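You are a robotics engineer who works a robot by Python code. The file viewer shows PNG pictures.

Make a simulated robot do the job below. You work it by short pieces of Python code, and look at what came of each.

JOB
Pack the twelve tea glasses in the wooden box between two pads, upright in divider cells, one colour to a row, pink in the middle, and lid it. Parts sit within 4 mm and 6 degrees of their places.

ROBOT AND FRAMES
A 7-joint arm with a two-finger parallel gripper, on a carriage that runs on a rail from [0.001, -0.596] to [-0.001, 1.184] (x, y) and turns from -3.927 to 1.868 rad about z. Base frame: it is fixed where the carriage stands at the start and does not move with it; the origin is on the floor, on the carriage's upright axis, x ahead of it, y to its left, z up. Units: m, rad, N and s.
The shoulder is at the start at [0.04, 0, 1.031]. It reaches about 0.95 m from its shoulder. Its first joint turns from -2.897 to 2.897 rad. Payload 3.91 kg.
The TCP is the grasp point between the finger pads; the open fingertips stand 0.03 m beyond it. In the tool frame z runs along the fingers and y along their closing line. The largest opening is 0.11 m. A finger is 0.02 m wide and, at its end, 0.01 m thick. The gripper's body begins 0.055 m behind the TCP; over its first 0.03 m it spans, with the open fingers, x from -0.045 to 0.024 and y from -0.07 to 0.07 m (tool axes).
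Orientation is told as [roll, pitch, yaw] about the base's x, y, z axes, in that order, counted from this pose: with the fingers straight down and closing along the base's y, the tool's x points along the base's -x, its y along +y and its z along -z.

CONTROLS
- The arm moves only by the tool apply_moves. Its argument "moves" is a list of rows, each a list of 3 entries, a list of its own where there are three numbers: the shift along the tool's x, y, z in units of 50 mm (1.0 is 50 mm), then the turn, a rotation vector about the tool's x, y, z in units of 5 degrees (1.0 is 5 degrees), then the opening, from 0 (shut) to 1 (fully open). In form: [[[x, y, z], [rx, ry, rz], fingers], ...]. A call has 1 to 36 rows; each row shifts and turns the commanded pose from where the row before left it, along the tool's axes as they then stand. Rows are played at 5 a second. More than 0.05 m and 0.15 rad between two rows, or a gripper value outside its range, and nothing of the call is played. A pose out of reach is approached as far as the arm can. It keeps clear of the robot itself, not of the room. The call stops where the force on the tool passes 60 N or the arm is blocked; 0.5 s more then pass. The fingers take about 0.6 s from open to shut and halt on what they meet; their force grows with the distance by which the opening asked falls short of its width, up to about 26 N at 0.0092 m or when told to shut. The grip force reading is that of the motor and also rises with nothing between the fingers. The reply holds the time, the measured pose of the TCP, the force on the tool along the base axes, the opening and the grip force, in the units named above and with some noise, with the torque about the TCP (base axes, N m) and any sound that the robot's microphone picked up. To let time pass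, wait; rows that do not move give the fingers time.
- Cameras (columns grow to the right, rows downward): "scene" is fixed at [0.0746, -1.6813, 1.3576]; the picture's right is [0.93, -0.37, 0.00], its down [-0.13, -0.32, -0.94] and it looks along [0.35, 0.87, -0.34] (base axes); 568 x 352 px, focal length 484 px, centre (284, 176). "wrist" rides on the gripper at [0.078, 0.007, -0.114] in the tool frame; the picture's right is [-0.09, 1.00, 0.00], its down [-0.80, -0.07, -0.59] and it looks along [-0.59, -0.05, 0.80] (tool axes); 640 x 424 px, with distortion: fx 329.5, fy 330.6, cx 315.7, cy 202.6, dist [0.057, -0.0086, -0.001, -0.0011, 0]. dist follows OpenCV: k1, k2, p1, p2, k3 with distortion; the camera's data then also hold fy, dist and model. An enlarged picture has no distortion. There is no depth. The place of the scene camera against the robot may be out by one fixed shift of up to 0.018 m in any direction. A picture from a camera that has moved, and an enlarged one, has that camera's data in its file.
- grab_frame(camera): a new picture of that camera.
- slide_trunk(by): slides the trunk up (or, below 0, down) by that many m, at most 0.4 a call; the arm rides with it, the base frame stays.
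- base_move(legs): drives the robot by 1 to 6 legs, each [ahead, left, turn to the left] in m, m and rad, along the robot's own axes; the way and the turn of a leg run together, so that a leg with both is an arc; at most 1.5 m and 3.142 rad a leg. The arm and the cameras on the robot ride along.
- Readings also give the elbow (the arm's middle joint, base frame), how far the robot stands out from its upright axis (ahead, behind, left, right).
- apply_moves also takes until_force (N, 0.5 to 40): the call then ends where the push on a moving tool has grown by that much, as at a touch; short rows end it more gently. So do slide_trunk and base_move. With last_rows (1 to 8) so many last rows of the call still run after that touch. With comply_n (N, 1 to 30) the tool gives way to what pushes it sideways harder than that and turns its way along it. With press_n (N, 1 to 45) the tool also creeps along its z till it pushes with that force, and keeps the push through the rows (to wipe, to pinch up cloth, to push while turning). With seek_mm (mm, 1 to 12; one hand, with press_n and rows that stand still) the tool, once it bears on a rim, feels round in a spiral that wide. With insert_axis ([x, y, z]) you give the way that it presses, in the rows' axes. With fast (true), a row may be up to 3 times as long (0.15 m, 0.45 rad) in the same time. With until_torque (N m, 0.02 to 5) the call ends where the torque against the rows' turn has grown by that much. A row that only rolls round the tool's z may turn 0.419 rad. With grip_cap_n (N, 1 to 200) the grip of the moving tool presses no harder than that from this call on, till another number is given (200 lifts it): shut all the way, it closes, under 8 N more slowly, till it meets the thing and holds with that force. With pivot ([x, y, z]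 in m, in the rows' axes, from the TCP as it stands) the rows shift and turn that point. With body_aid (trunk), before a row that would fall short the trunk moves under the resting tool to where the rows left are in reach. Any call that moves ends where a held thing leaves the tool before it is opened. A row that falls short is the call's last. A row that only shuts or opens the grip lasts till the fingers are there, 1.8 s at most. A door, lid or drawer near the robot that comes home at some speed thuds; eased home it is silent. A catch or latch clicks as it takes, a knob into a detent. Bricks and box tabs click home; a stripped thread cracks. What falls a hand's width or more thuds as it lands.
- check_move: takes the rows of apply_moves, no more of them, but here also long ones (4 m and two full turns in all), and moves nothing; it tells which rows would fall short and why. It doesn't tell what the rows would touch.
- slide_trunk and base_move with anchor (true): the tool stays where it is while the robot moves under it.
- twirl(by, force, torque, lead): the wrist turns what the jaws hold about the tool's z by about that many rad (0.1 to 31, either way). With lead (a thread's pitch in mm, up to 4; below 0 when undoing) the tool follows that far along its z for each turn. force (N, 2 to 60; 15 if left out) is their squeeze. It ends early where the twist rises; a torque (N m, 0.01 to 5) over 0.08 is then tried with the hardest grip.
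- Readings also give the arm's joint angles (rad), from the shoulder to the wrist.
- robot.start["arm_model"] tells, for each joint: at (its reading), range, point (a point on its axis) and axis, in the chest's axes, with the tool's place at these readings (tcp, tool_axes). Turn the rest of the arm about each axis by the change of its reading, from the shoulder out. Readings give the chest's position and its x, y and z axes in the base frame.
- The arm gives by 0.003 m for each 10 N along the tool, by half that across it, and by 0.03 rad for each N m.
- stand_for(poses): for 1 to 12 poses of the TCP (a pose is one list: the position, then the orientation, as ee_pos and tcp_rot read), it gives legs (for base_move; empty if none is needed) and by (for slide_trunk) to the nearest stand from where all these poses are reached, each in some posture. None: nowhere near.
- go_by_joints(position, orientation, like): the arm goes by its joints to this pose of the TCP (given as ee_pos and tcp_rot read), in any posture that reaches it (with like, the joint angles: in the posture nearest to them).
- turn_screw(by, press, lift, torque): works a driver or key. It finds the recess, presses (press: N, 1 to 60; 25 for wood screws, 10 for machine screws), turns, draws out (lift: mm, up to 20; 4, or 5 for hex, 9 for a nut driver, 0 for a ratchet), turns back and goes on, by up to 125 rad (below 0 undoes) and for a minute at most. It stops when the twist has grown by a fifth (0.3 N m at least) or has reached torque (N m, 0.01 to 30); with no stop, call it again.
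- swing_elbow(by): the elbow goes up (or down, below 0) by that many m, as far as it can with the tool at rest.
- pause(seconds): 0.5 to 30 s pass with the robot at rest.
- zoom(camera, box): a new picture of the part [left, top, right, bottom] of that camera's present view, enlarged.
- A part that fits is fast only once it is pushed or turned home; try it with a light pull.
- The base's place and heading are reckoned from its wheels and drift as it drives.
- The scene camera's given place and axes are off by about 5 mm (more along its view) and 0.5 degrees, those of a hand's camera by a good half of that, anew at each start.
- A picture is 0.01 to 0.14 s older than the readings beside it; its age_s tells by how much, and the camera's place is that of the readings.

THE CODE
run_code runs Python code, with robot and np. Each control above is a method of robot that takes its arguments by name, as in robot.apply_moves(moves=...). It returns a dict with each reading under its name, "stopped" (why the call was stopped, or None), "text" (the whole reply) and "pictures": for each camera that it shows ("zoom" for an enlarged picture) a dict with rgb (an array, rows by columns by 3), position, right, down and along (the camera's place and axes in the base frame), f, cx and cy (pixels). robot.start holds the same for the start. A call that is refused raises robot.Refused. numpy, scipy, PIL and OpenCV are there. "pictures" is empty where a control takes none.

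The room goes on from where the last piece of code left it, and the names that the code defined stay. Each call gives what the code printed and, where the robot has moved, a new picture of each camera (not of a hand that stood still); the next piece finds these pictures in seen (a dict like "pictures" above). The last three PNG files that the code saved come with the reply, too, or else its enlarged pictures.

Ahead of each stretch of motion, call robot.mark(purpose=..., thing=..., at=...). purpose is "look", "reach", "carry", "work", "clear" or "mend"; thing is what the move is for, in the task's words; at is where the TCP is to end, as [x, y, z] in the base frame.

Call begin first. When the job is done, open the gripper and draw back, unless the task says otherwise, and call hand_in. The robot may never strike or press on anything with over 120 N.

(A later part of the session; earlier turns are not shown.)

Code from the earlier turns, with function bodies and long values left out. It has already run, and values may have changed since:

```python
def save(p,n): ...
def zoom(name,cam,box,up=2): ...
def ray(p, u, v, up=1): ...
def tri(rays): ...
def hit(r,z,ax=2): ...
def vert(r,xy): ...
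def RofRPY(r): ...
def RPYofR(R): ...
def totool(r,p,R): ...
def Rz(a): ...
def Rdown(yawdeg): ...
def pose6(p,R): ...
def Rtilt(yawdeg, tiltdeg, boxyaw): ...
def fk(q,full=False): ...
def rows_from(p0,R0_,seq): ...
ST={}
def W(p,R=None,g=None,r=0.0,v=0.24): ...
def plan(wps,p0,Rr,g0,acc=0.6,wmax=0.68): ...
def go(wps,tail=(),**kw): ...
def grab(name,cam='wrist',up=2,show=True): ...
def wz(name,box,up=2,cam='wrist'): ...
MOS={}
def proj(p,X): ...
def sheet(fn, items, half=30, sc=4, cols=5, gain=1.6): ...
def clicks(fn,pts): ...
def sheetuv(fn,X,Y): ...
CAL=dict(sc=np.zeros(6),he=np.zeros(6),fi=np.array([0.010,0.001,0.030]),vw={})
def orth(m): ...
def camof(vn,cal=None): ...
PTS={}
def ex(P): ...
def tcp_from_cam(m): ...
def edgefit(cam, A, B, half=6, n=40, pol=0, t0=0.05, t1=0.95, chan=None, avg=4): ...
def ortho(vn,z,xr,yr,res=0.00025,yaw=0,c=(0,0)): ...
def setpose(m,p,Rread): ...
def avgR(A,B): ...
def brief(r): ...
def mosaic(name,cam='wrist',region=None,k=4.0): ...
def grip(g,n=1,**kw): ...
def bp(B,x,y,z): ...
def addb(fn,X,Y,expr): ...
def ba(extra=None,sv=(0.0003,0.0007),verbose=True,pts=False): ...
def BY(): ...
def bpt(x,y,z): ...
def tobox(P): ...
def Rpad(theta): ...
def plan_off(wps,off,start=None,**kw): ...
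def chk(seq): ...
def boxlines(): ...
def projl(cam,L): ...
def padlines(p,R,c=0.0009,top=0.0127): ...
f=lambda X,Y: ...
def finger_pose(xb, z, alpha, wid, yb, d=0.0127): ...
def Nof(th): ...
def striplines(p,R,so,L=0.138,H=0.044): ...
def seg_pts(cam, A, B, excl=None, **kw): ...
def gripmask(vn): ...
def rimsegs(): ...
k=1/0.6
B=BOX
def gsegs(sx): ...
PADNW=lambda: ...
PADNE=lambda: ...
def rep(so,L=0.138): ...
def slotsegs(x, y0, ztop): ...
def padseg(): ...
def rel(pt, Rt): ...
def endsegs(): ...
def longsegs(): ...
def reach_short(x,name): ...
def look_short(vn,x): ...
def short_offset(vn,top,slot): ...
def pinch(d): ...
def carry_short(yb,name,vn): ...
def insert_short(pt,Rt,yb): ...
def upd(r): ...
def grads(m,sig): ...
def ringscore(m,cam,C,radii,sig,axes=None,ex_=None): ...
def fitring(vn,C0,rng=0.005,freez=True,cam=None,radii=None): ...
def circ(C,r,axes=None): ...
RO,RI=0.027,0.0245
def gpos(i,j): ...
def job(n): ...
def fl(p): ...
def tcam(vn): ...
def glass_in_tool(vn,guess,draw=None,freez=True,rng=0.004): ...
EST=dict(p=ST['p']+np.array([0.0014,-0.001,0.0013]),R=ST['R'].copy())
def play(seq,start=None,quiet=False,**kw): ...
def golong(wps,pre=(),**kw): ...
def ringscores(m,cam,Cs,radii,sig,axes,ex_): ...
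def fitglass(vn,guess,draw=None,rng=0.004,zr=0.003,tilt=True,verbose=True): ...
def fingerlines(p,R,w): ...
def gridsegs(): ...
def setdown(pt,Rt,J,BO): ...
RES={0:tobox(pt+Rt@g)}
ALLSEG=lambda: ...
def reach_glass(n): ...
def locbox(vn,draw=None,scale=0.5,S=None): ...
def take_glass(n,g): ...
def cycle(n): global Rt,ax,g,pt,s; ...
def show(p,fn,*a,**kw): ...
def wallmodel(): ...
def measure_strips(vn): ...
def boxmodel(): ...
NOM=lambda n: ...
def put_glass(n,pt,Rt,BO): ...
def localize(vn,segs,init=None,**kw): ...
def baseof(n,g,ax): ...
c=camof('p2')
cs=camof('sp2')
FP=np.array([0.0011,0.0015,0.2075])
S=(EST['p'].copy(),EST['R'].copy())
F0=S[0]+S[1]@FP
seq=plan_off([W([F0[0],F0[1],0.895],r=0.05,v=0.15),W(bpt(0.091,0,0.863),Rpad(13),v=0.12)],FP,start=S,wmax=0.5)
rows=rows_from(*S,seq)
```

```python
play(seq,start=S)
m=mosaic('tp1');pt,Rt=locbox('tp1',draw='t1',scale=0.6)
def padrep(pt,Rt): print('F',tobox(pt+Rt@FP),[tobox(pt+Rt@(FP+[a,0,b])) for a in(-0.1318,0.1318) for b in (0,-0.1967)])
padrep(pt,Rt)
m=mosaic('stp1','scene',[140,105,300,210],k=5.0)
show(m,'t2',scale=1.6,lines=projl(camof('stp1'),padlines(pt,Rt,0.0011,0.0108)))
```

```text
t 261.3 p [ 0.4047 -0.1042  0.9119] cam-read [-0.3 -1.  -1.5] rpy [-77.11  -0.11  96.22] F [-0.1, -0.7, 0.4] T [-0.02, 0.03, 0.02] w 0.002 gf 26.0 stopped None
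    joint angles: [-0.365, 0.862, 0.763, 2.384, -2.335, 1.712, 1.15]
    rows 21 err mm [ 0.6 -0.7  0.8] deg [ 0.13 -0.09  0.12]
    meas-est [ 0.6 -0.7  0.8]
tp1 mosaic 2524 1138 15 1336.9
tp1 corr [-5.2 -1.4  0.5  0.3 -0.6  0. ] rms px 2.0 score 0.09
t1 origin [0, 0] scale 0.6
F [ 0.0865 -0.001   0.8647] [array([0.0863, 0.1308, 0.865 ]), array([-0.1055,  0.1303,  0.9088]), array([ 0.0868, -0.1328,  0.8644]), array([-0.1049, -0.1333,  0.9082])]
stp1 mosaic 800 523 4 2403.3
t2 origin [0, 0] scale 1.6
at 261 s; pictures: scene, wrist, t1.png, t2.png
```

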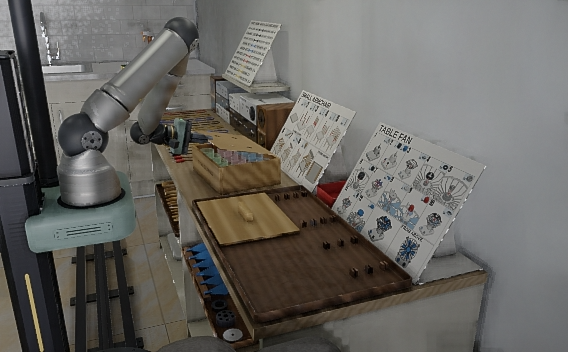

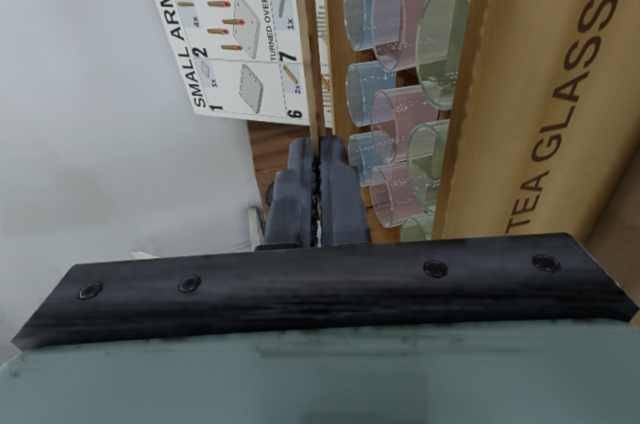

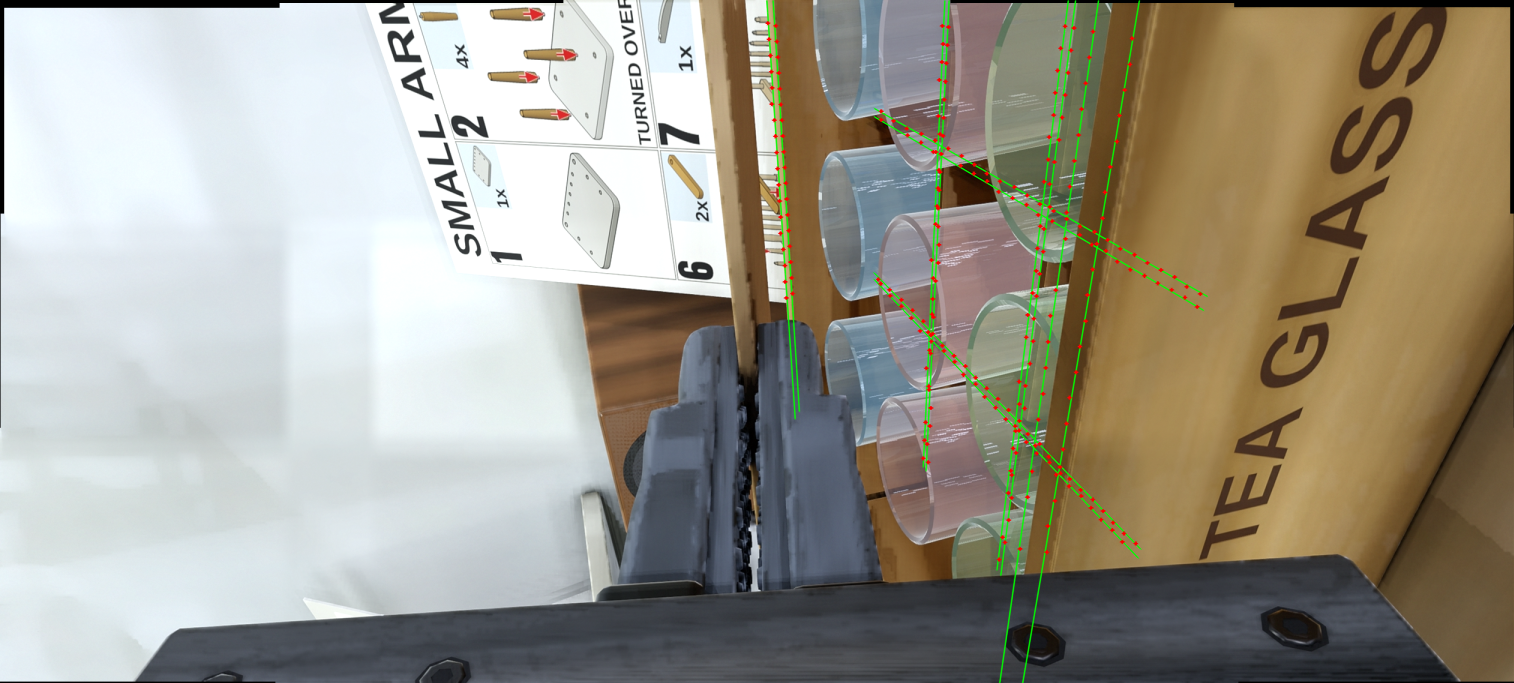

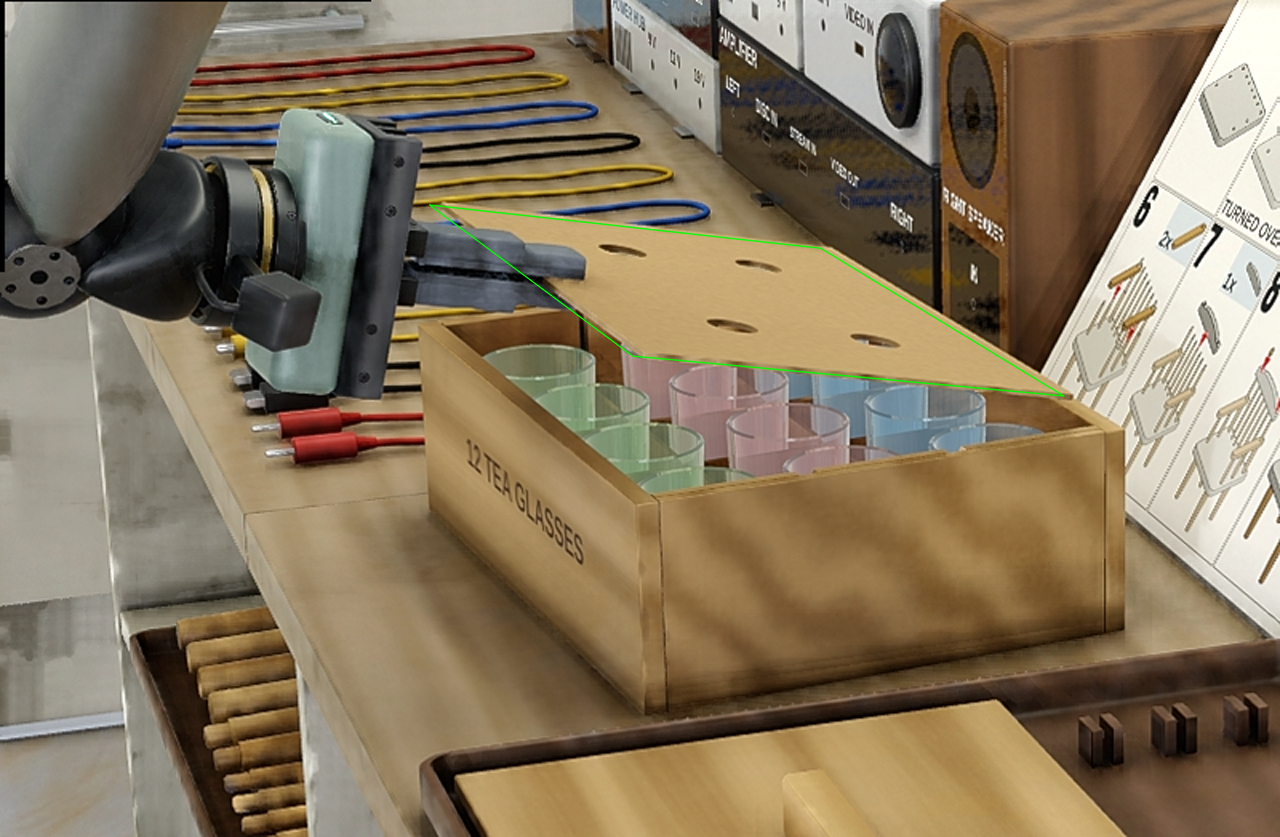

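```python
def loc_by_rims(vn,idx):
    m=MOS[vn];ex_=gripmask(vn);A=(np.array([1.,0,0]),np.array([0,1.,0]));cam=tcam(vn)
    gg=np.arange(-0.004,0.00401,0.0004);T=np.array([[a,b,c_] for a in gg for b in gg for c_ in np.arange(-0.003,0.00301,0.0003)]);s=0
    for n in idx: s=s+ringscores(m,cam,bpt(RES[n][0],RES[n][1],0.8385)-T,(RO,RI),2,A,ex_)
    i=np.argmax(s);CAL['vw'][vn]=np.r_[T[i],0,0,0];print('corr',T[i]*1e3,s[i]/len(idx),'next',[(T[j]*1e3).round(1) for j in np.argsort(-s)[1:4]])
    return m['tcp'][0]+T[i],m['tcp'][1]
pt,Rt=loc_by_rims('tp1',[0,4,9,5,7,8,3,6])
L=[circ(bpt(RES[n][0],RES[n][1],0.8385),RO) for n in range(12)]+[[a,b] for a,b,_ in boxmodel()[10:]]
show(MOS['tp1'],'t1',[1200,0,2000,1000],1.0,lines=projl(camof('tp1'),L),gain=1.7)
padrep(pt,Rt)
cs=camof('stp1')
cor=lambda a,b,y:pt+Rt@np.array([0.0011+a*0.1318,y,0.0108+b*0.1967])
sheet('sh8',[('stp1',nm,proj(cs,cor(a,b,-0.0015))[0]) for nm,a,b in(('NW',-1,0),('NE',-1,1),('SE',1,1),('SW',1,0))],half=25,sc=6,cols=4)
```

```text
corr [ 0.   0.4 -0.9] 0.8057290523914455 next [array([ 0.4,  0.8, -1.2]), array([-0.8,  0. , -0.6]), array([ 0. ,  0.8, -0.9])]
t1 origin [1200, 0] scale 1.0
F [0.0919 0.0001 0.8632] [array([0.0916, 0.1319, 0.8635]), array([-0.1001,  0.1315,  0.9074]), array([ 0.0922, -0.1317,  0.863 ]), array([-0.0995, -0.1321,  0.9068])]
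at 261 s; pictures: t1.png, sh8.png
```

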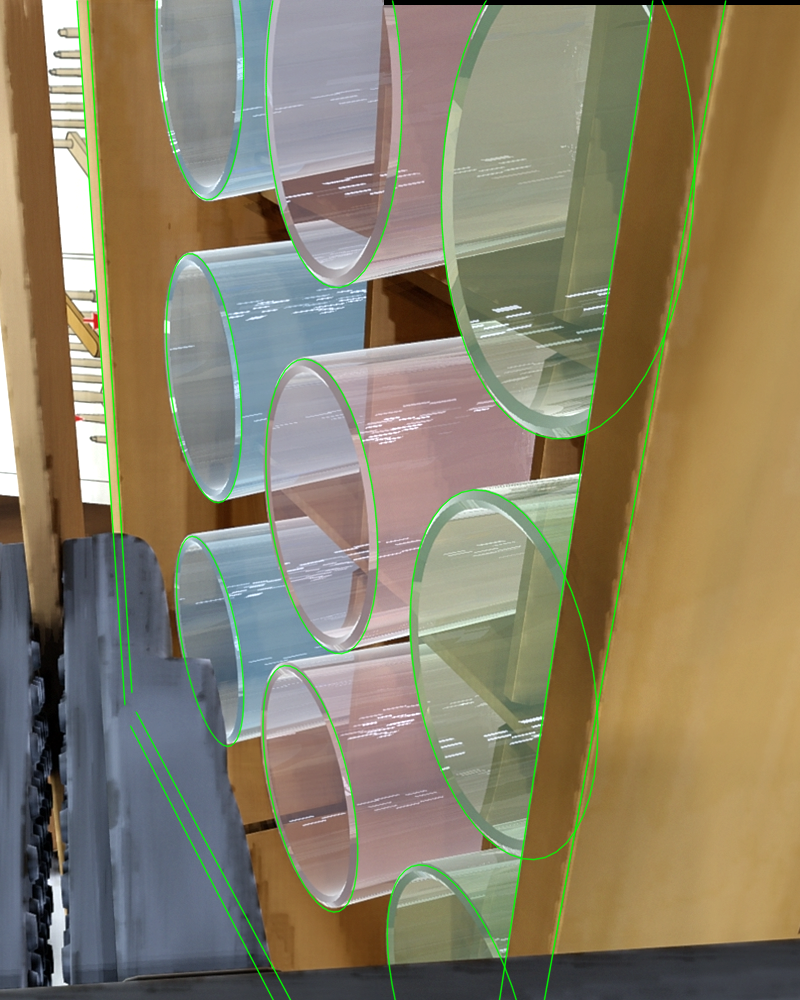

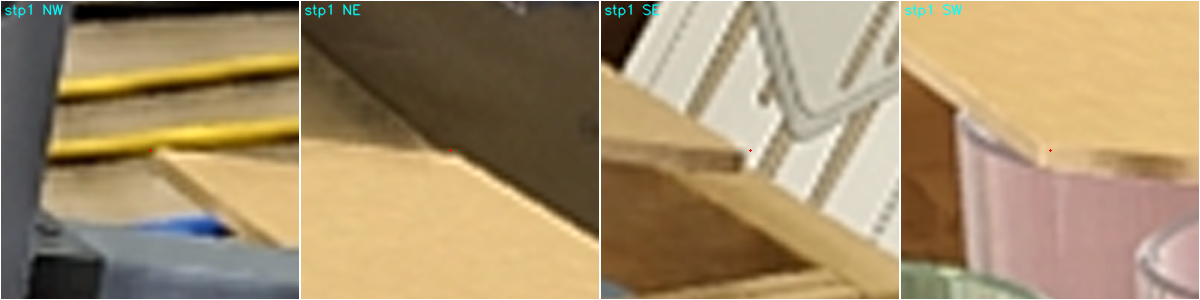

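```python
rel(pt,Rt)
seq=plan_off([W(bpt(0.0945,0,0.847),Rpad(11.5),v=0.025,r=0.003),W(bpt(0.0982,0,0.8405),Rpad(10),v=0.02)],FP)
chk(seq)
play(seq,until_force=2.5)
m=mosaic('tp2',region=[200,0,520,285]);pt,Rt=loc_by_rims('tp2',[0,4,9,5,7,8,3,6]);padrep(pt,Rt)
show(m,'t1',scale=0.8,lines=projl(camof('tp2'),L),gain=1.7)
m=mosaic('stp2','scene',[140,115,300,210],k=5.0)
show(m,'t2',scale=1.6,lines=projl(camof('stp2'),padlines(pt,Rt,0.0011,0.0108)))
```

```text
rows 6 max step 0.006084755233426339 0.01235354491724178 every row is in reach
t 263.0 p [ 0.4055 -0.1033  0.8782] cam-read [-0.1 -2.4 -0.2] rpy [-80.06   0.16  96.16] F [-0.4, 0.5, -0.2] T [-0.02, 0.05, -0.01] w 0.002 gf 26.6 stopped None
    joint angles: [-0.511, 0.922, 0.583, 2.346, -2.356, 1.744, 1.274]
    rows 6 err mm [-3.3 -0.4  0.2] deg [-0.15 -0.07  0.06]
    meas-est [-2.8 -0.5 -0.1]
tp2 mosaic 1276 1128 9 1326.2
corr [-2.  -1.2 -0.9] 0.49230377431349087 next [array([ 2. , -0.8, -1.5]), array([ 0. , -1.2, -1.2]), array([ 1.6, -0.8, -1.5])]
F [ 0.0929 -0.0009  0.84  ] [array([0.0927, 0.1309, 0.8397]), array([-0.101 ,  0.1308,  0.8736]), array([ 0.093 , -0.1327,  0.8404]), array([-0.1007, -0.1328,  0.8744])]
t1 origin [0, 0] scale 0.8
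stp2 mosaic 800 473 4 2403.3
t2 origin [0, 0] scale 1.6
at 263 s; pictures: scene, wrist, t1.png, t2.png
```

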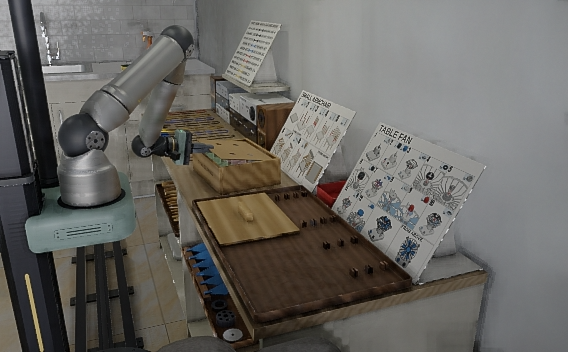

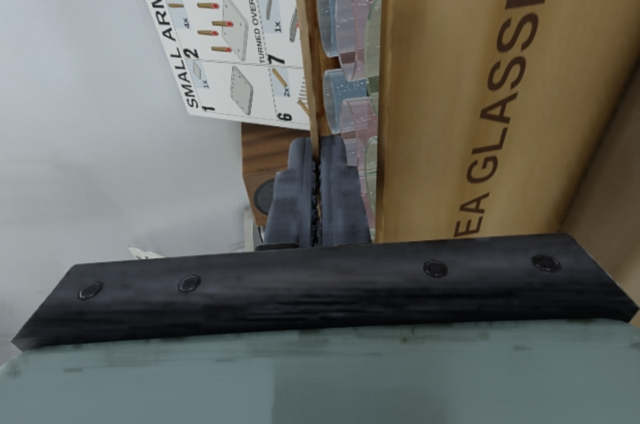

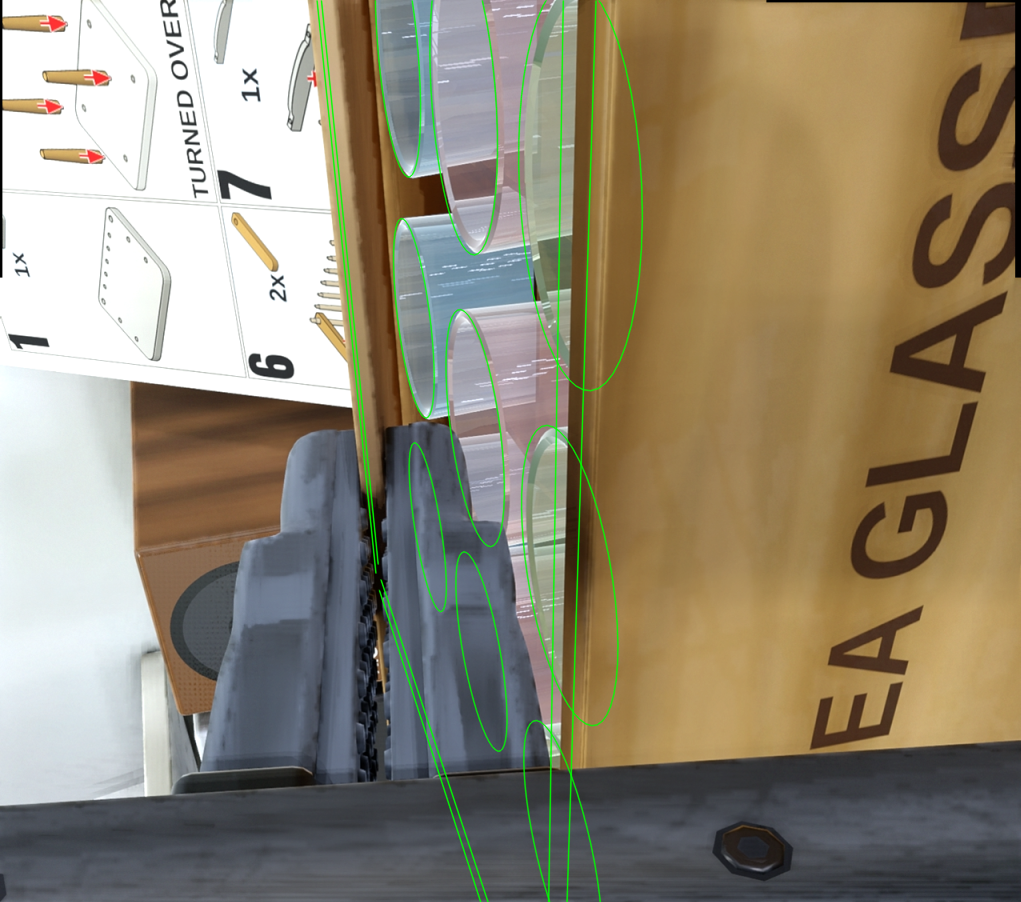

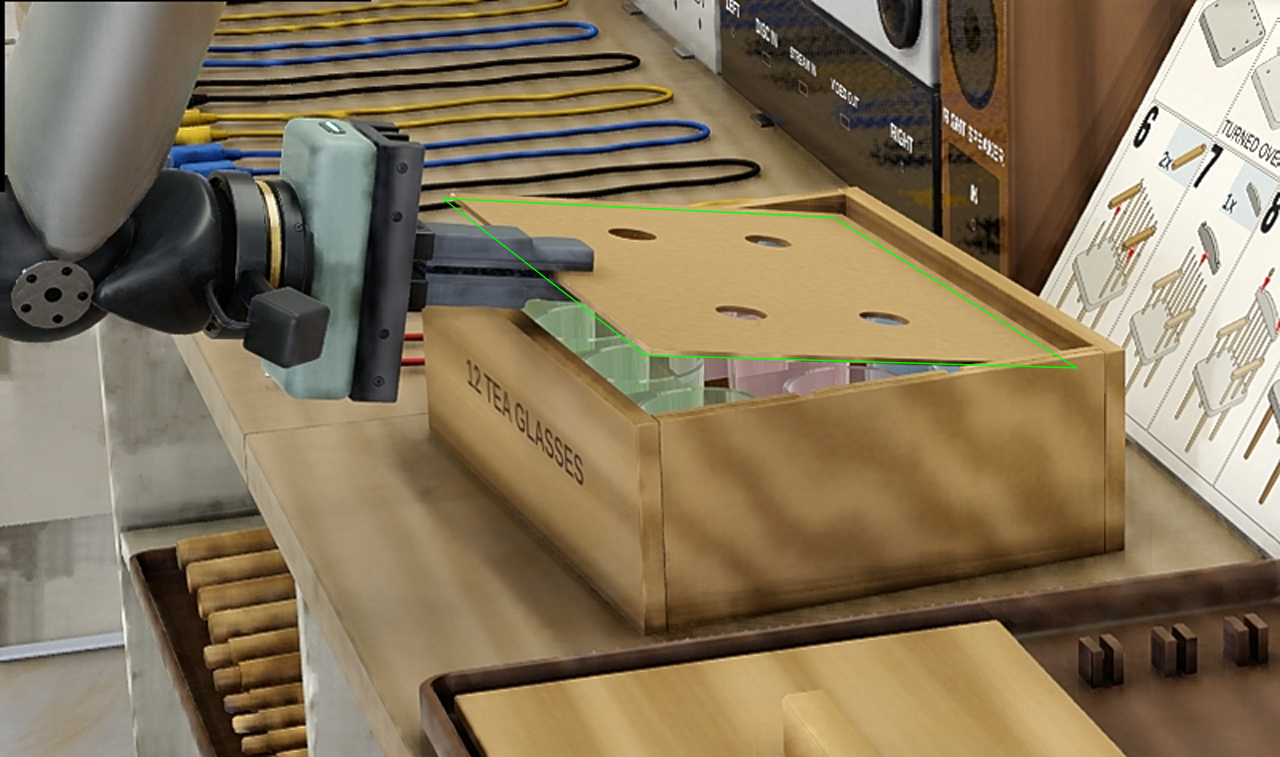

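```python
pt,Rt=ST['p'].copy(),ST['R'].copy();padrep(pt,Rt);cs=camof('stp2')
cor=lambda a,b,y:pt+Rt@np.array([0.0011+a*0.1318,y,0.0108+b*0.1967])
hol=lambda P_,R_,a,b:P_+R_@np.array([0.0011+a*0.067,-0.0015,0.1092+b*0.0335])
p1=MOS['tp1']['tcp'][0]+CAL['vw']['tp1'][:3];R1=MOS['tp1']['tcp'][1]
it=[('stp2',nm,proj(cs,cor(a,b,-0.0015))[0]) for nm,a,b in(('NW',-1,0),('NE',-1,1),('SW',1,0))]+[('stp2','hSE',proj(cs,hol(pt,Rt,1,1))[0]),('stp1','hSE',proj(camof('stp1'),hol(p1,R1,1,1))[0])]
sheet('sh8',it,half=24,sc=5,cols=5)
CAL['vw']['tp2']=np.zeros(6)
show(MOS['tp2'],'t1',[400,0,900,700],1.3,lines=projl(camof('tp2'),L),gain=1.7)
```

```text
F [0.095  0.0001 0.8409] [array([0.0948, 0.1319, 0.8406]), array([-0.0989,  0.1318,  0.8745]), array([ 0.0951, -0.1317,  0.8413]), array([-0.0986, -0.1318,  0.8753])]
t1 origin [400, 0] scale 1.3
at 263 s; pictures: sh8.png, t1.png
```

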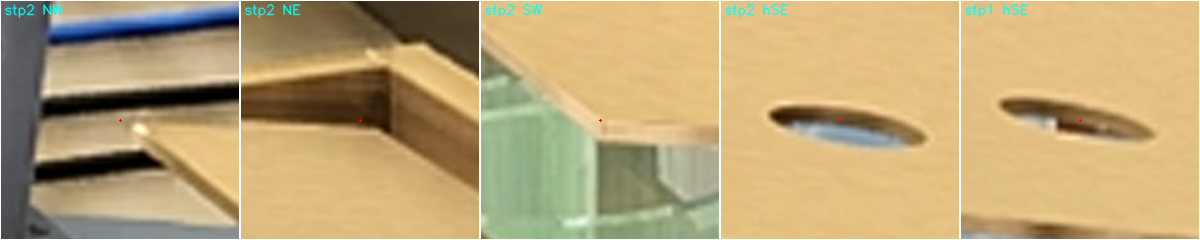

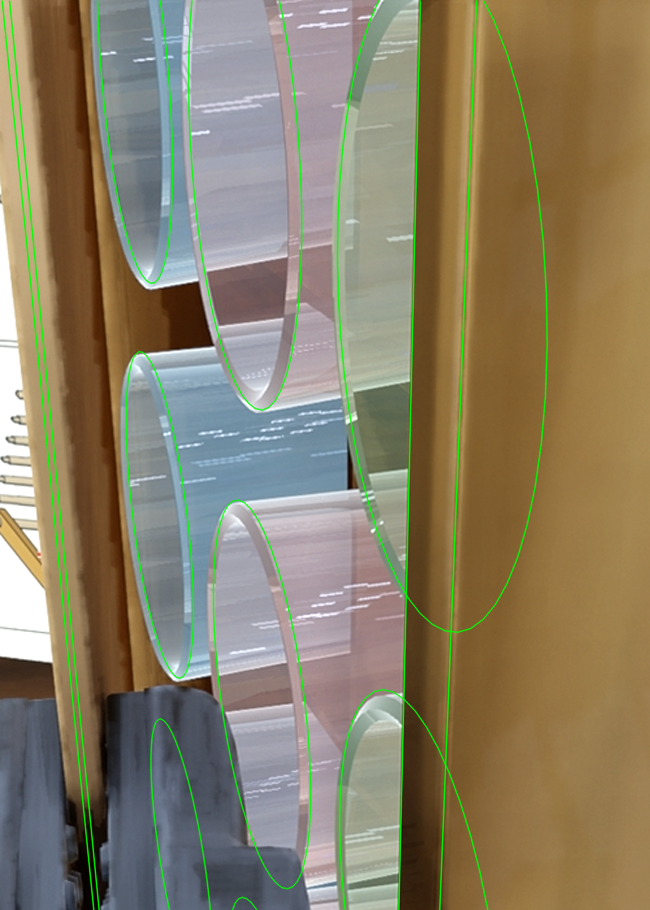

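```python
pt=ST['p']+Rz(B['yaw'])@np.array([0.0015,0,-0.0008]);Rt=ST['R'];rel(pt,Rt)
def finger_pose(xb,z,alpha,wid,yb,d=0.0108):
    R=Rpad(alpha);return (bpt(xb,yb,z)-R@np.array([0.0011,wid/2+0.0005,d]),R,wid/0.11)
def Nof(th): return 0.0987-0.1967*np.cos(np.radians(th)),0.8377+0.1967*np.sin(np.radians(th))
pre=[(bpt(0.0987,0,0.840)-Rpad(10)@FP,Rpad(10),0.0)]*2
seq=[]
for th,al,wd in [(10.5,10,0.012),(10.3,11,0.022),(10.1,14,0.032),(10,21,0.037),(9.9,28,0.037),(9.8,35,0.037),(9.8,42,0.037),(9.8,49,0.037),(9.8,56,0.037),(9.8,62,0.037)]:
    seq.append(finger_pose(*Nof(th),al,wd,0))
p,R,g=seq[-1]
seq+=[(p-R@np.array([0,0,a]),R,g) for a in (0.006,0.014,0.024,0.04)]
for p,R,g in seq:
    y=g*0.055+0.0008
    print([ (tobox(p+R@np.array([0,y+a,b]))[[0,2]]*1e3-[-100.6,851.1]).round(1) for a,b in ((0.01,0.03),(0.015,0.003),(0.015,-0.04))],(tobox(p+R@np.array([0,0.056,-0.055]))[[0,2]]*1e3-[-100.6,851.1]).round(1))
chk(pre+seq);REL=seq
```

```text
[array([23.,  9.]), array([-4.4,  8.7]), array([-46.8,  16.2])] [-67.5 -14.9]
[array([22.7,  8. ]), array([-4.8,  8.2]), array([-47. ,  16.4])] [-67.3  -9.4]
[array([21.8,  6.5]), array([-5.6,  8.1]), array([-47.3,  18.5])] [-67.8  -1.3]
[array([19.8,  4.3]), array([-7.2,  9.3]), array([-47.3,  24.7])] [-69.1   9.8]
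[array([17.6,  2.3]), array([-8.5, 10.6]), array([-46.5,  30.8])] [-69.9  18.6]
[array([15.3,  0.6]), array([-9.7, 12. ]), array([-44.9,  36.7])] [-69.7  27.5]
[array([12.8, -0.4]), array([-10.6,  13.9]), array([-42.5,  42.7])] [-68.2  36.6]
[array([10.3, -1.2]), array([-11.2,  15.9]), array([-39.4,  48.4])] [-65.6  45.5]
[array([ 7.7, -1.6]), array([-11.6,  18. ]), array([-35.6,  53.6])] [-62.   53.9]
[array([ 5.4, -1.7]), array([-11.7,  19.8]), array([-31.9,  57.8])] [-58.1  60.8]
[array([2.6, 3.6]), array([-14.5,  25.1]), array([-34.7,  63. ])] [-60.9  66.1]
[array([-1.2, 10.7]), array([-18.3,  32.1]), array([-38.5,  70.1])] [-64.7  73.2]
[array([-5.9, 19.5]), array([-23.,  41.]), array([-43.2,  78.9])] [-69.4  82. ]
[array([-13.4,  33.6]), array([-30.5,  55.1]), array([-50.7,  93.1])] [-76.9  96.1]
rows 16 max step 0.015999999999999945 0.1221730476396032 every row is in reach
at 263 s; pictures: scene, wrist
```

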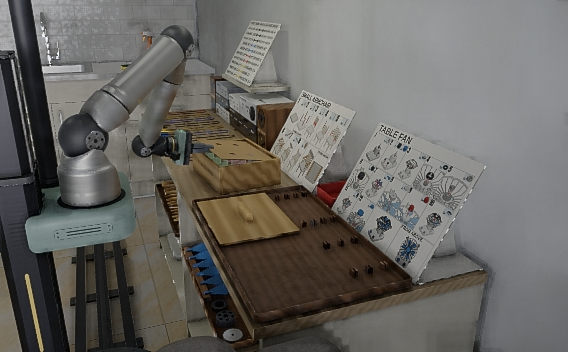

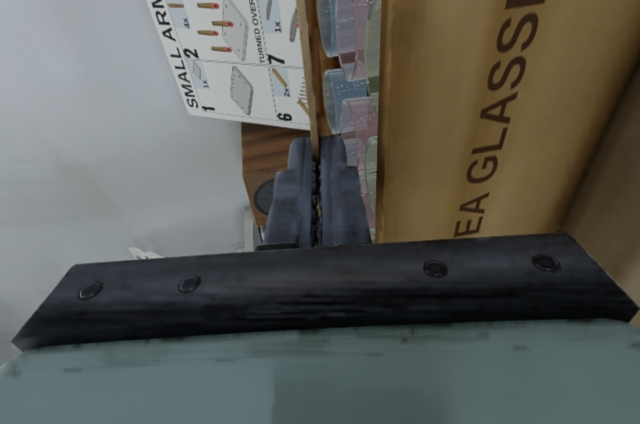

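```python
play(pre[:1])
m=mosaic('stp3','scene',[140,115,300,210],k=5.0);cs=camof('stp3')
pt,Rt=pre[0][0],pre[0][1]
it=[('stp3',nm,proj(cs,cor(a,b,-0.0015))[0]) for nm,a,b in(('NW',-1,0),('NE',-1,1),('SW',1,0))]+[('stp3','hSE',proj(cs,hol(pt,Rt,1,1))[0])]
sheet('sh8',it,half=24,sc=5,cols=5);padrep(ST['p'],ST['R'])
```

```text
t 263.6 p [ 0.4093 -0.1033  0.8784] cam-read [-1.9 -1.8 -1.4] rpy [-79.95   0.17  96.04] F [0.6, 0.2, -0.6] T [0.0, 0.05, -0.01] w 0.002 gf 25.7 stopped None
    joint angles: [-0.506, 0.918, 0.581, 2.342, -2.36, 1.737, 1.271]
    rows 1 err mm [ 0.1 -0.4  0.8] deg [-0.17  0.03 -0.06]
    meas-est [-0.4 -0.6 -0. ]
stp3 mosaic 800 473 4 2403.3
F [ 0.0987 -0.0008  0.8407] [array([0.0988, 0.131 , 0.8403]), array([-0.0948,  0.1313,  0.8746]), array([ 0.0986, -0.1326,  0.8411]), array([-0.0951, -0.1323,  0.8754])]
at 264 s; pictures: scene, wrist, sh8.png
```

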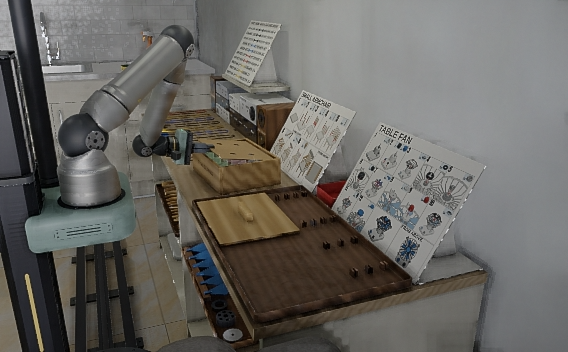

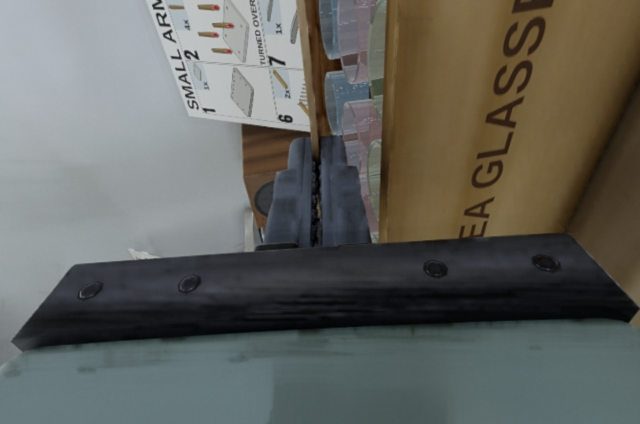

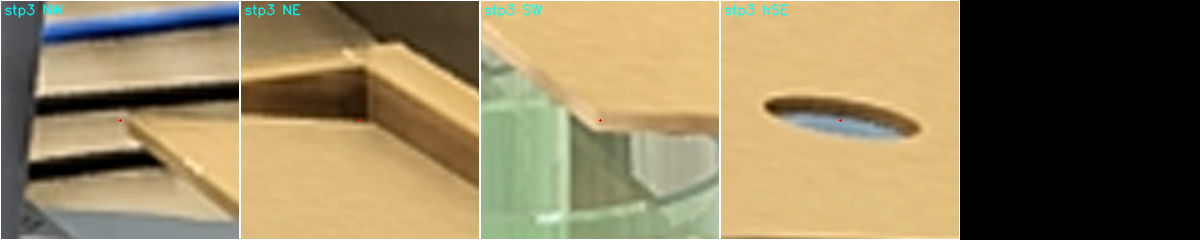

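```python
seq=[]
for th,al,wd in [(10.5,10,0.012),(10.3,11,0.022),(10.2,14,0.032),(10.1,21,0.037),(10.1,28,0.037),(10.1,35,0.037),(10.2,42,0.037),(10.3,49,0.037),(10.4,56,0.037),(10.5,62,0.037)]:
    seq.append(finger_pose(*Nof(th),al,wd,0))
p,R,g=seq[-1]
seq+=[(p-R@np.array([0,0,a]),R,g) for a in (0.006,0.014,0.024,0.04)]
robot.mark(purpose='clear',thing='top pad',at=fl(seq[-1][0]))
rel(pre[0][0]+[0.0004,0,0],ST['R'])
play(seq)
m=mosaic('tp4');show(m,'t1',scale=0.6)
m=mosaic('stp4','scene',[186,125,286,195],k=6.0)
show(m,'t2',scale=2.2,lines=projl(camof('stp4'),[[bpt(a*0.0985,b*0.1318,0.8415) for a,b in((-1,-1),(1,-1),(1,1),(-1,1),(-1,-1))]]))
```

```text
t 266.9 p [ 0.4124 -0.104   0.9291] cam-read [-0.5 -1.9 -1.4] rpy [-28.06  -0.18  95.92] F [0.6, 0.4, 0.5] T [-0.02, 0.02, 0.01] w 0.0371 gf 0.1 stopped None
    joint angles: [-0.042, 0.543, 0.958, 2.155, -1.368, 0.768, 0.274]
    rows 14 err mm [-0.4 -1.4  1.8] deg [ 0.19 -0.04 -0.18]
    meas-est [-0.4 -1.4  1. ]
tp4 mosaic 2524 1138 15 1336.9
t1 origin [0, 0] scale 0.6
stp4 mosaic 601 420 4 2888.05
t2 origin [0, 0] scale 2.2
at 267 s; pictures: scene, wrist, t1.png, t2.png
```

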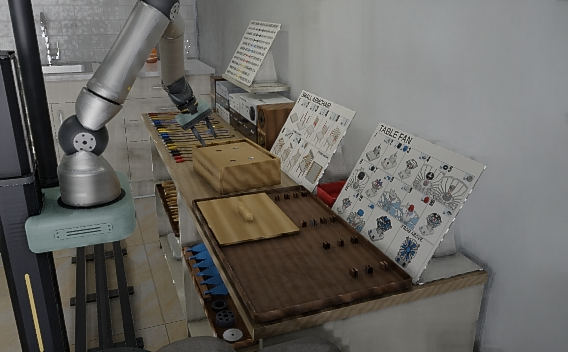

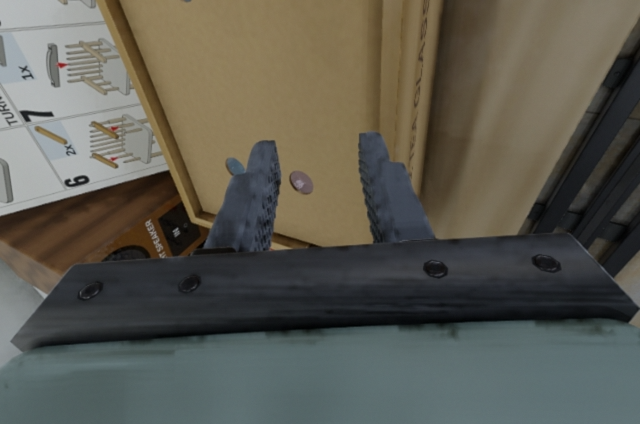

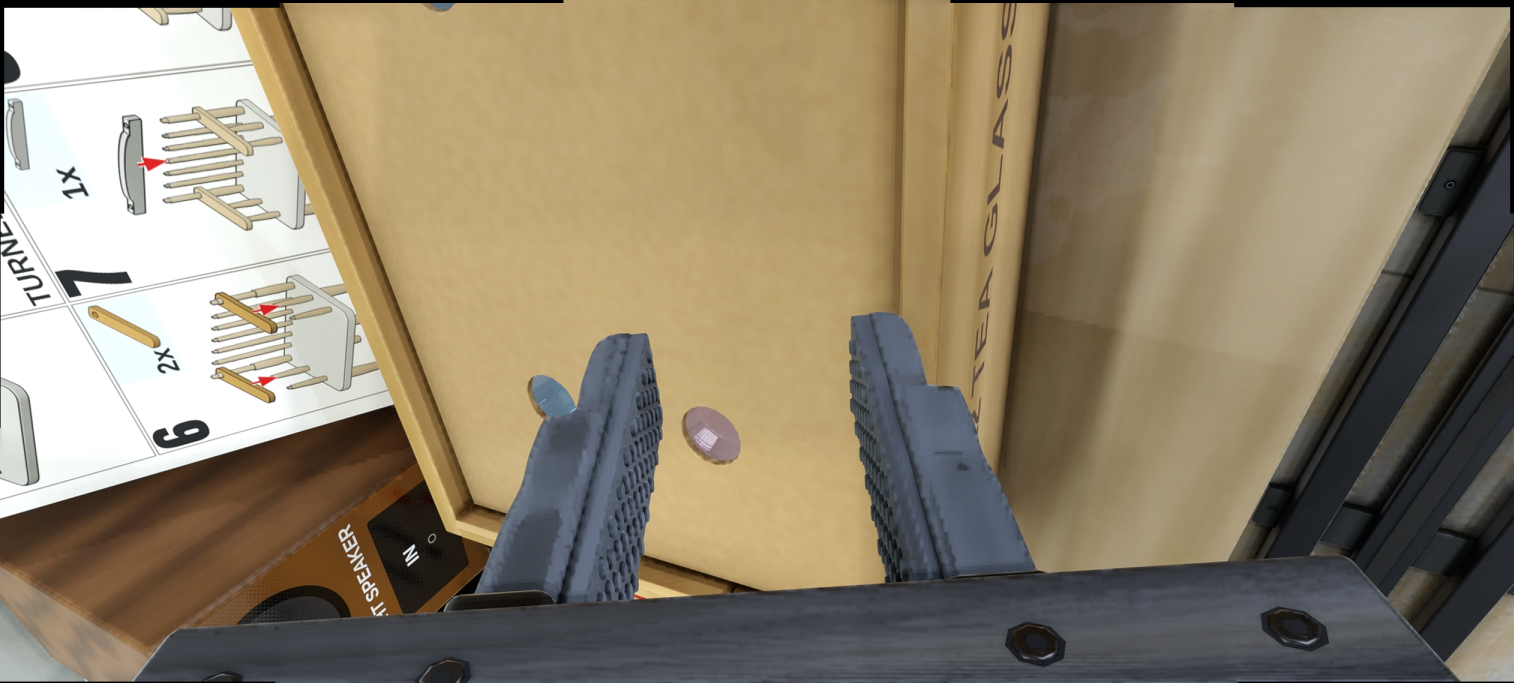

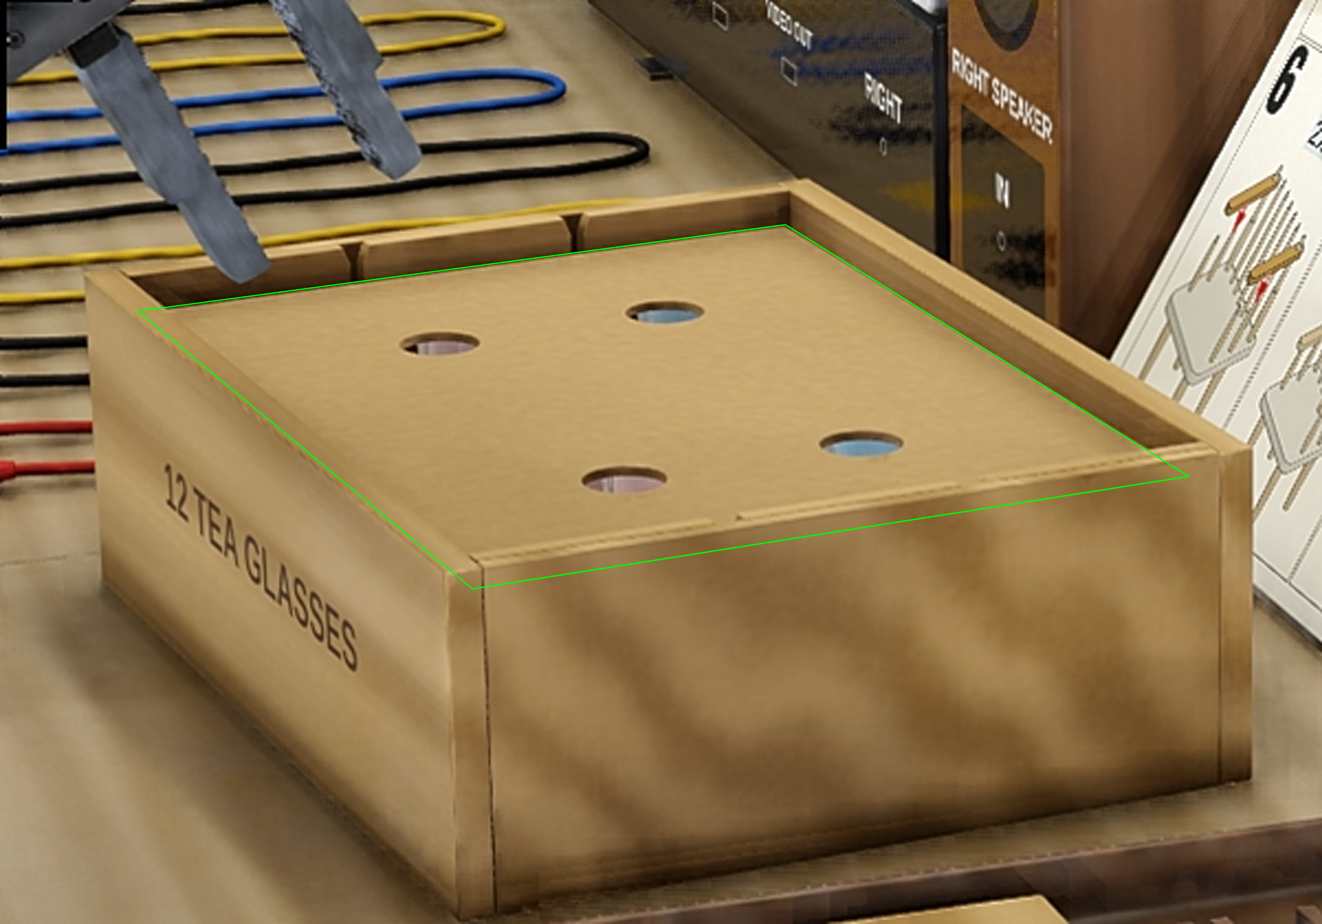

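```python
cs=camof('stp4');print([tobox(hit(ray(cs,*uv,2.2),0.8413))[:2] for uv in [(440,344),(665,312),(624,479),(861,443)]])
cw=camof('tp4');print([tobox(hit(ray(cw,*uv,0.6),0.8413))[:2] for uv in [(711,435),(551,397),(474,504)]])
LC=(PTS['lidNE']+PTS['lidSW'])/2;print(LC,PTS['lidNE'],PTS['lidNW'],PTS['lidSW'])
P=np.array([LC[0],LC[1],LC[2]+0.0335])
robot.mark(purpose='reach',thing='lid',at=fl(P))
golong([W([0.425,-0.25,0.935],Rtilt(93,10,3),r=0.08),W(P+[0,0,0.075],Rdown(90),0.34,r=0.035),W(P,v=0.08)])
m=mosaic('l1');show(m,'t1',scale=0.6)
m=mosaic('sl1','scene',[186,160,306,255],k=6.0)
show(m,'t2',scale=1.6,lines=projl(camof('sl1'),fingerlines(ST['p'],ST['R'],ST['r']['gripper_width'])))
```

```text
[array([-0.0337,  0.0652]), array([0.0334, 0.0659]), array([-0.0328, -0.0679]), array([ 0.0342, -0.0676])]
[array([-0.0333,  0.0657]), array([0.034 , 0.0644]), array([0.1   , 0.1327])]
[ 0.4377 -0.463   0.7761] [ 0.5482 -0.3188  0.776 ] [ 0.3275 -0.3189  0.7761] [ 0.3272 -0.6073  0.7762]
t 269.8 p [ 0.4381 -0.4604  0.8096] cam-read [ 0.5 -1.5  0.5] rpy [ 0.17  0.06 90.22] F [-0.1, 0.7, 0.0] T [0.01, -0.03, -0.01] w 0.0371 gf 0.0 stopped None
    joint angles: [0.867, 0.815, 0.918, 2.21, -1.107, 0.705, -0.726]
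    rows 13 err mm [0.4 2.6 0. ] deg [-0.06  0.17  0.22]
    meas-est [0.4 2.6 0. ]
l1 mosaic 2524 1138 15 1336.9
t1 origin [0, 0] scale 0.6
sl1 mosaic 720 570 4 2888.05
t2 origin [0, 0] scale 1.6
at 270 s; pictures: scene, wrist, t1.png, t2.png
```

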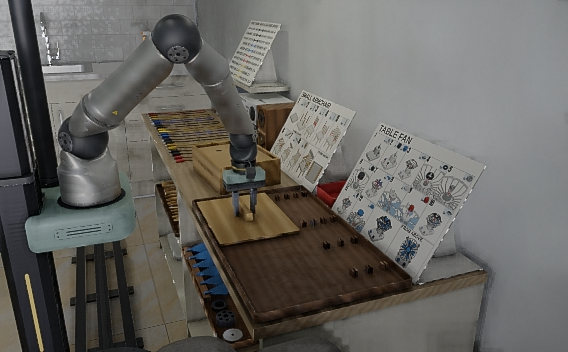

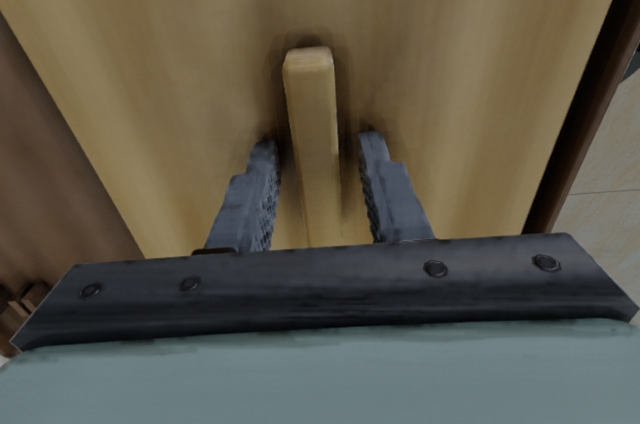

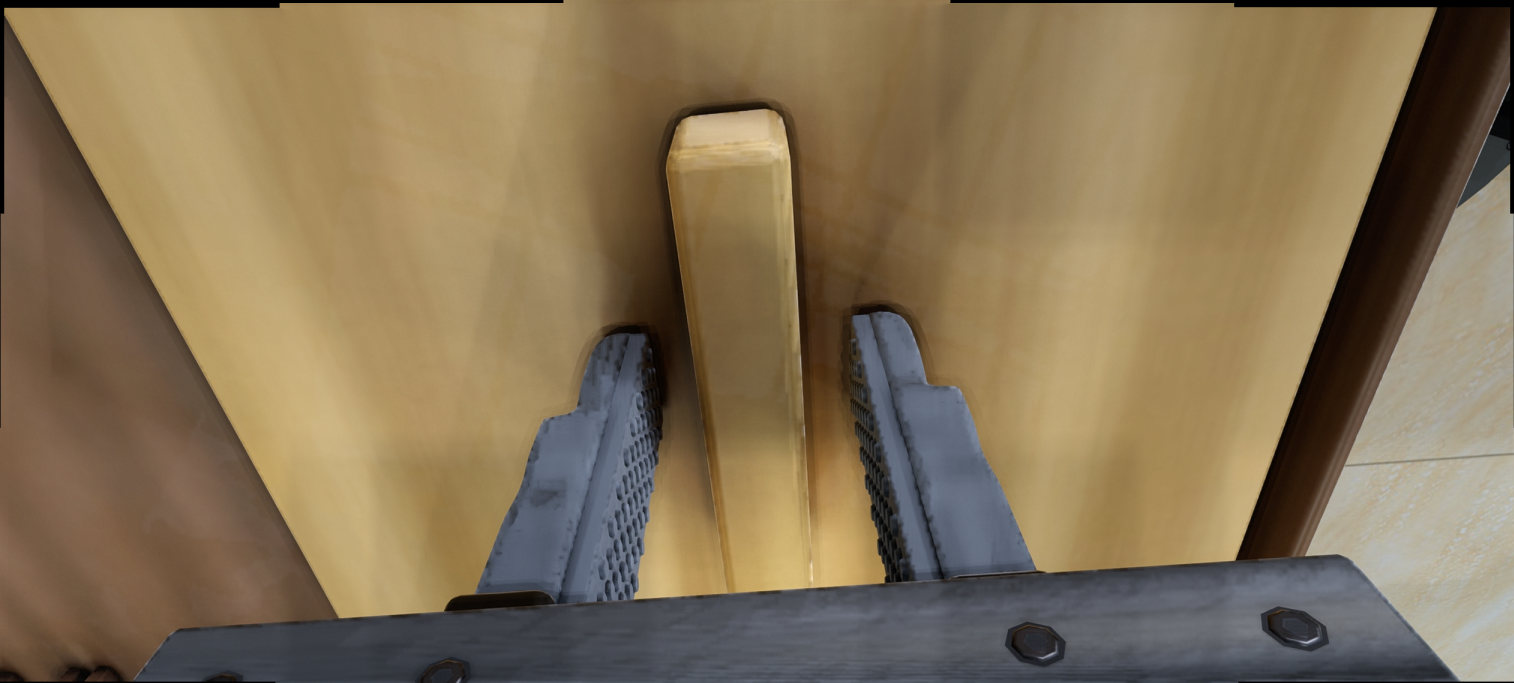

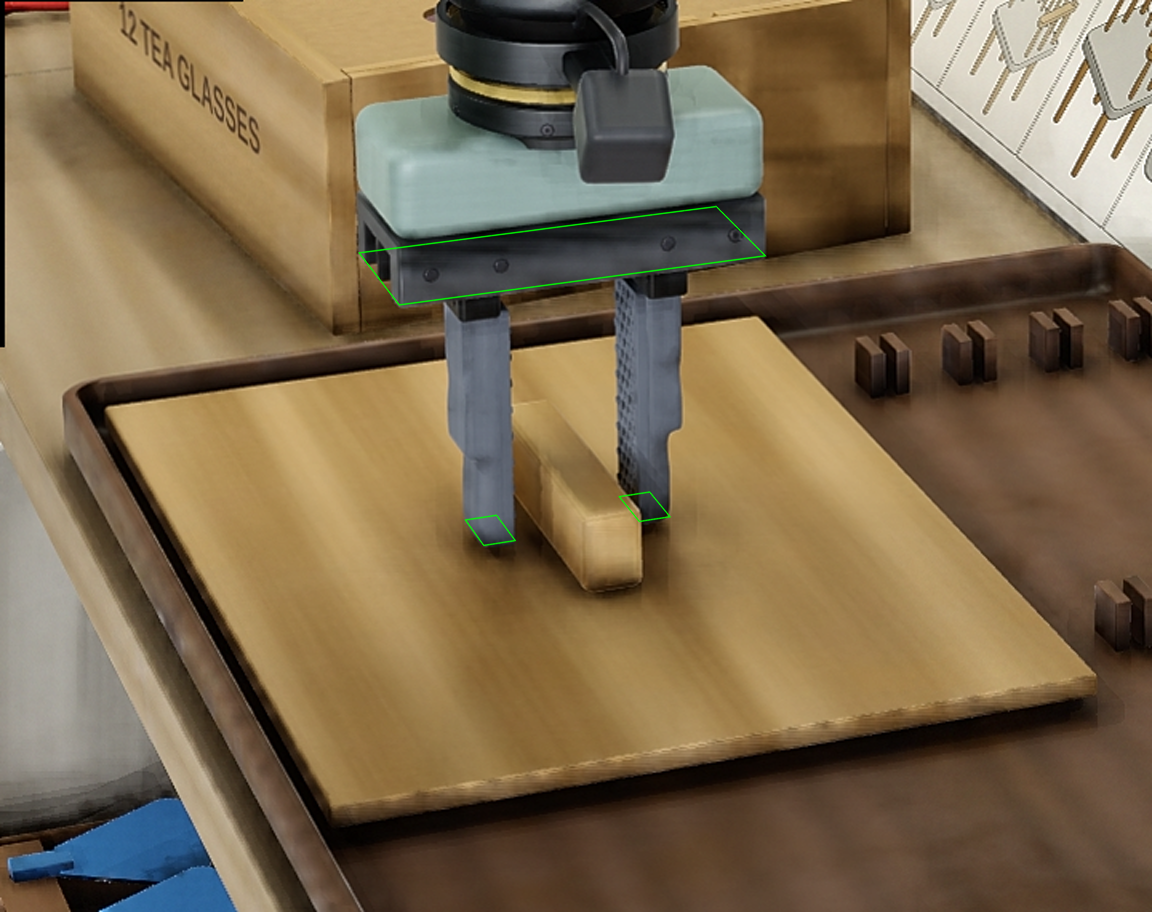

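```python
def onorm(M):
    U,_,Vt=np.linalg.svd(M);return U@Vt
ST['R']=onorm(ST['R']);EST['R']=ST['R'].copy();EST['p']=np.array([0.4381,-0.4607,0.8096])
_play1=play
def play(seq,start=None,quiet=False,**kw):
    r=_play1(seq,start=start,quiet=quiet,**kw);EST['R']=onorm(EST['R']);return r
robot.mark(purpose='reach',thing='lid',at=[0.4381,-0.4604,0.8096])
r=grip(0.0)
print(r['text'])
m=mosaic('l2');show(m,'l2',scale=0.6)
ms=mosaic('sl2','scene',[186,125,400,260],k=6.0)
```

```text
t 270.4 p [ 0.4381 -0.4604  0.8099] cam-read [ 0.5 -1.5  0.5] rpy [ 0.08  0.07 90.21] F [0.4, -1.0, -0.1] T [-0.06, -0.09, -0.06] w 0.0178 gf 26.4 stopped None
    mean force: [0.05, 0.17, 0.25]
    joint angles: [0.867, 0.815, 0.918, 2.21, -1.108, 0.705, -0.724]
    rows 1 err mm [ 0.  -0.   0.3] deg [-0.01 -0.09 -0.01]
    meas-est [0.  0.3 0.3]
time: 270.4
ee_pos: [0.4377, -0.4603, 0.8095]
tcp_rot: [0.001, 0.001, 1.575]
contact_force: [0.4, -1.0, -0.1]
mean force: [0.05, 0.17, 0.25]
wrist_torque: [-0.06, -0.09, -0.06]
gripper_width: 0.0178
grip_force: 26.4
joint angles: [0.867, 0.815, 0.918, 2.21, -1.108, 0.705, -0.724]
elbow: [0.2496, -0.6231, 1.2798]
joints allow a turn about the tool's z of: [5.76, -2.443]
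trunk travel left (down, up): [-0.48, 0.11]
robot x, y, heading: [-0.001, -0.4211, -0.013]
stands out: [0.497, 0.209, 1.812, 0.39]
chest position: [0.0006, -0.4175, 1.0345]
chest axes: [[1.0, -0.0073, 0.0], [0.0073, 1.0, 0.0], [0.0, 0.0, 1.0]]
l2 mosaic 2524 1138 15 1336.9
l2 origin [0, 0] scale 0.6
sl2 mosaic 1283 809 9 2891.2
at 270 s; pictures: scene, wrist, l2.png
```

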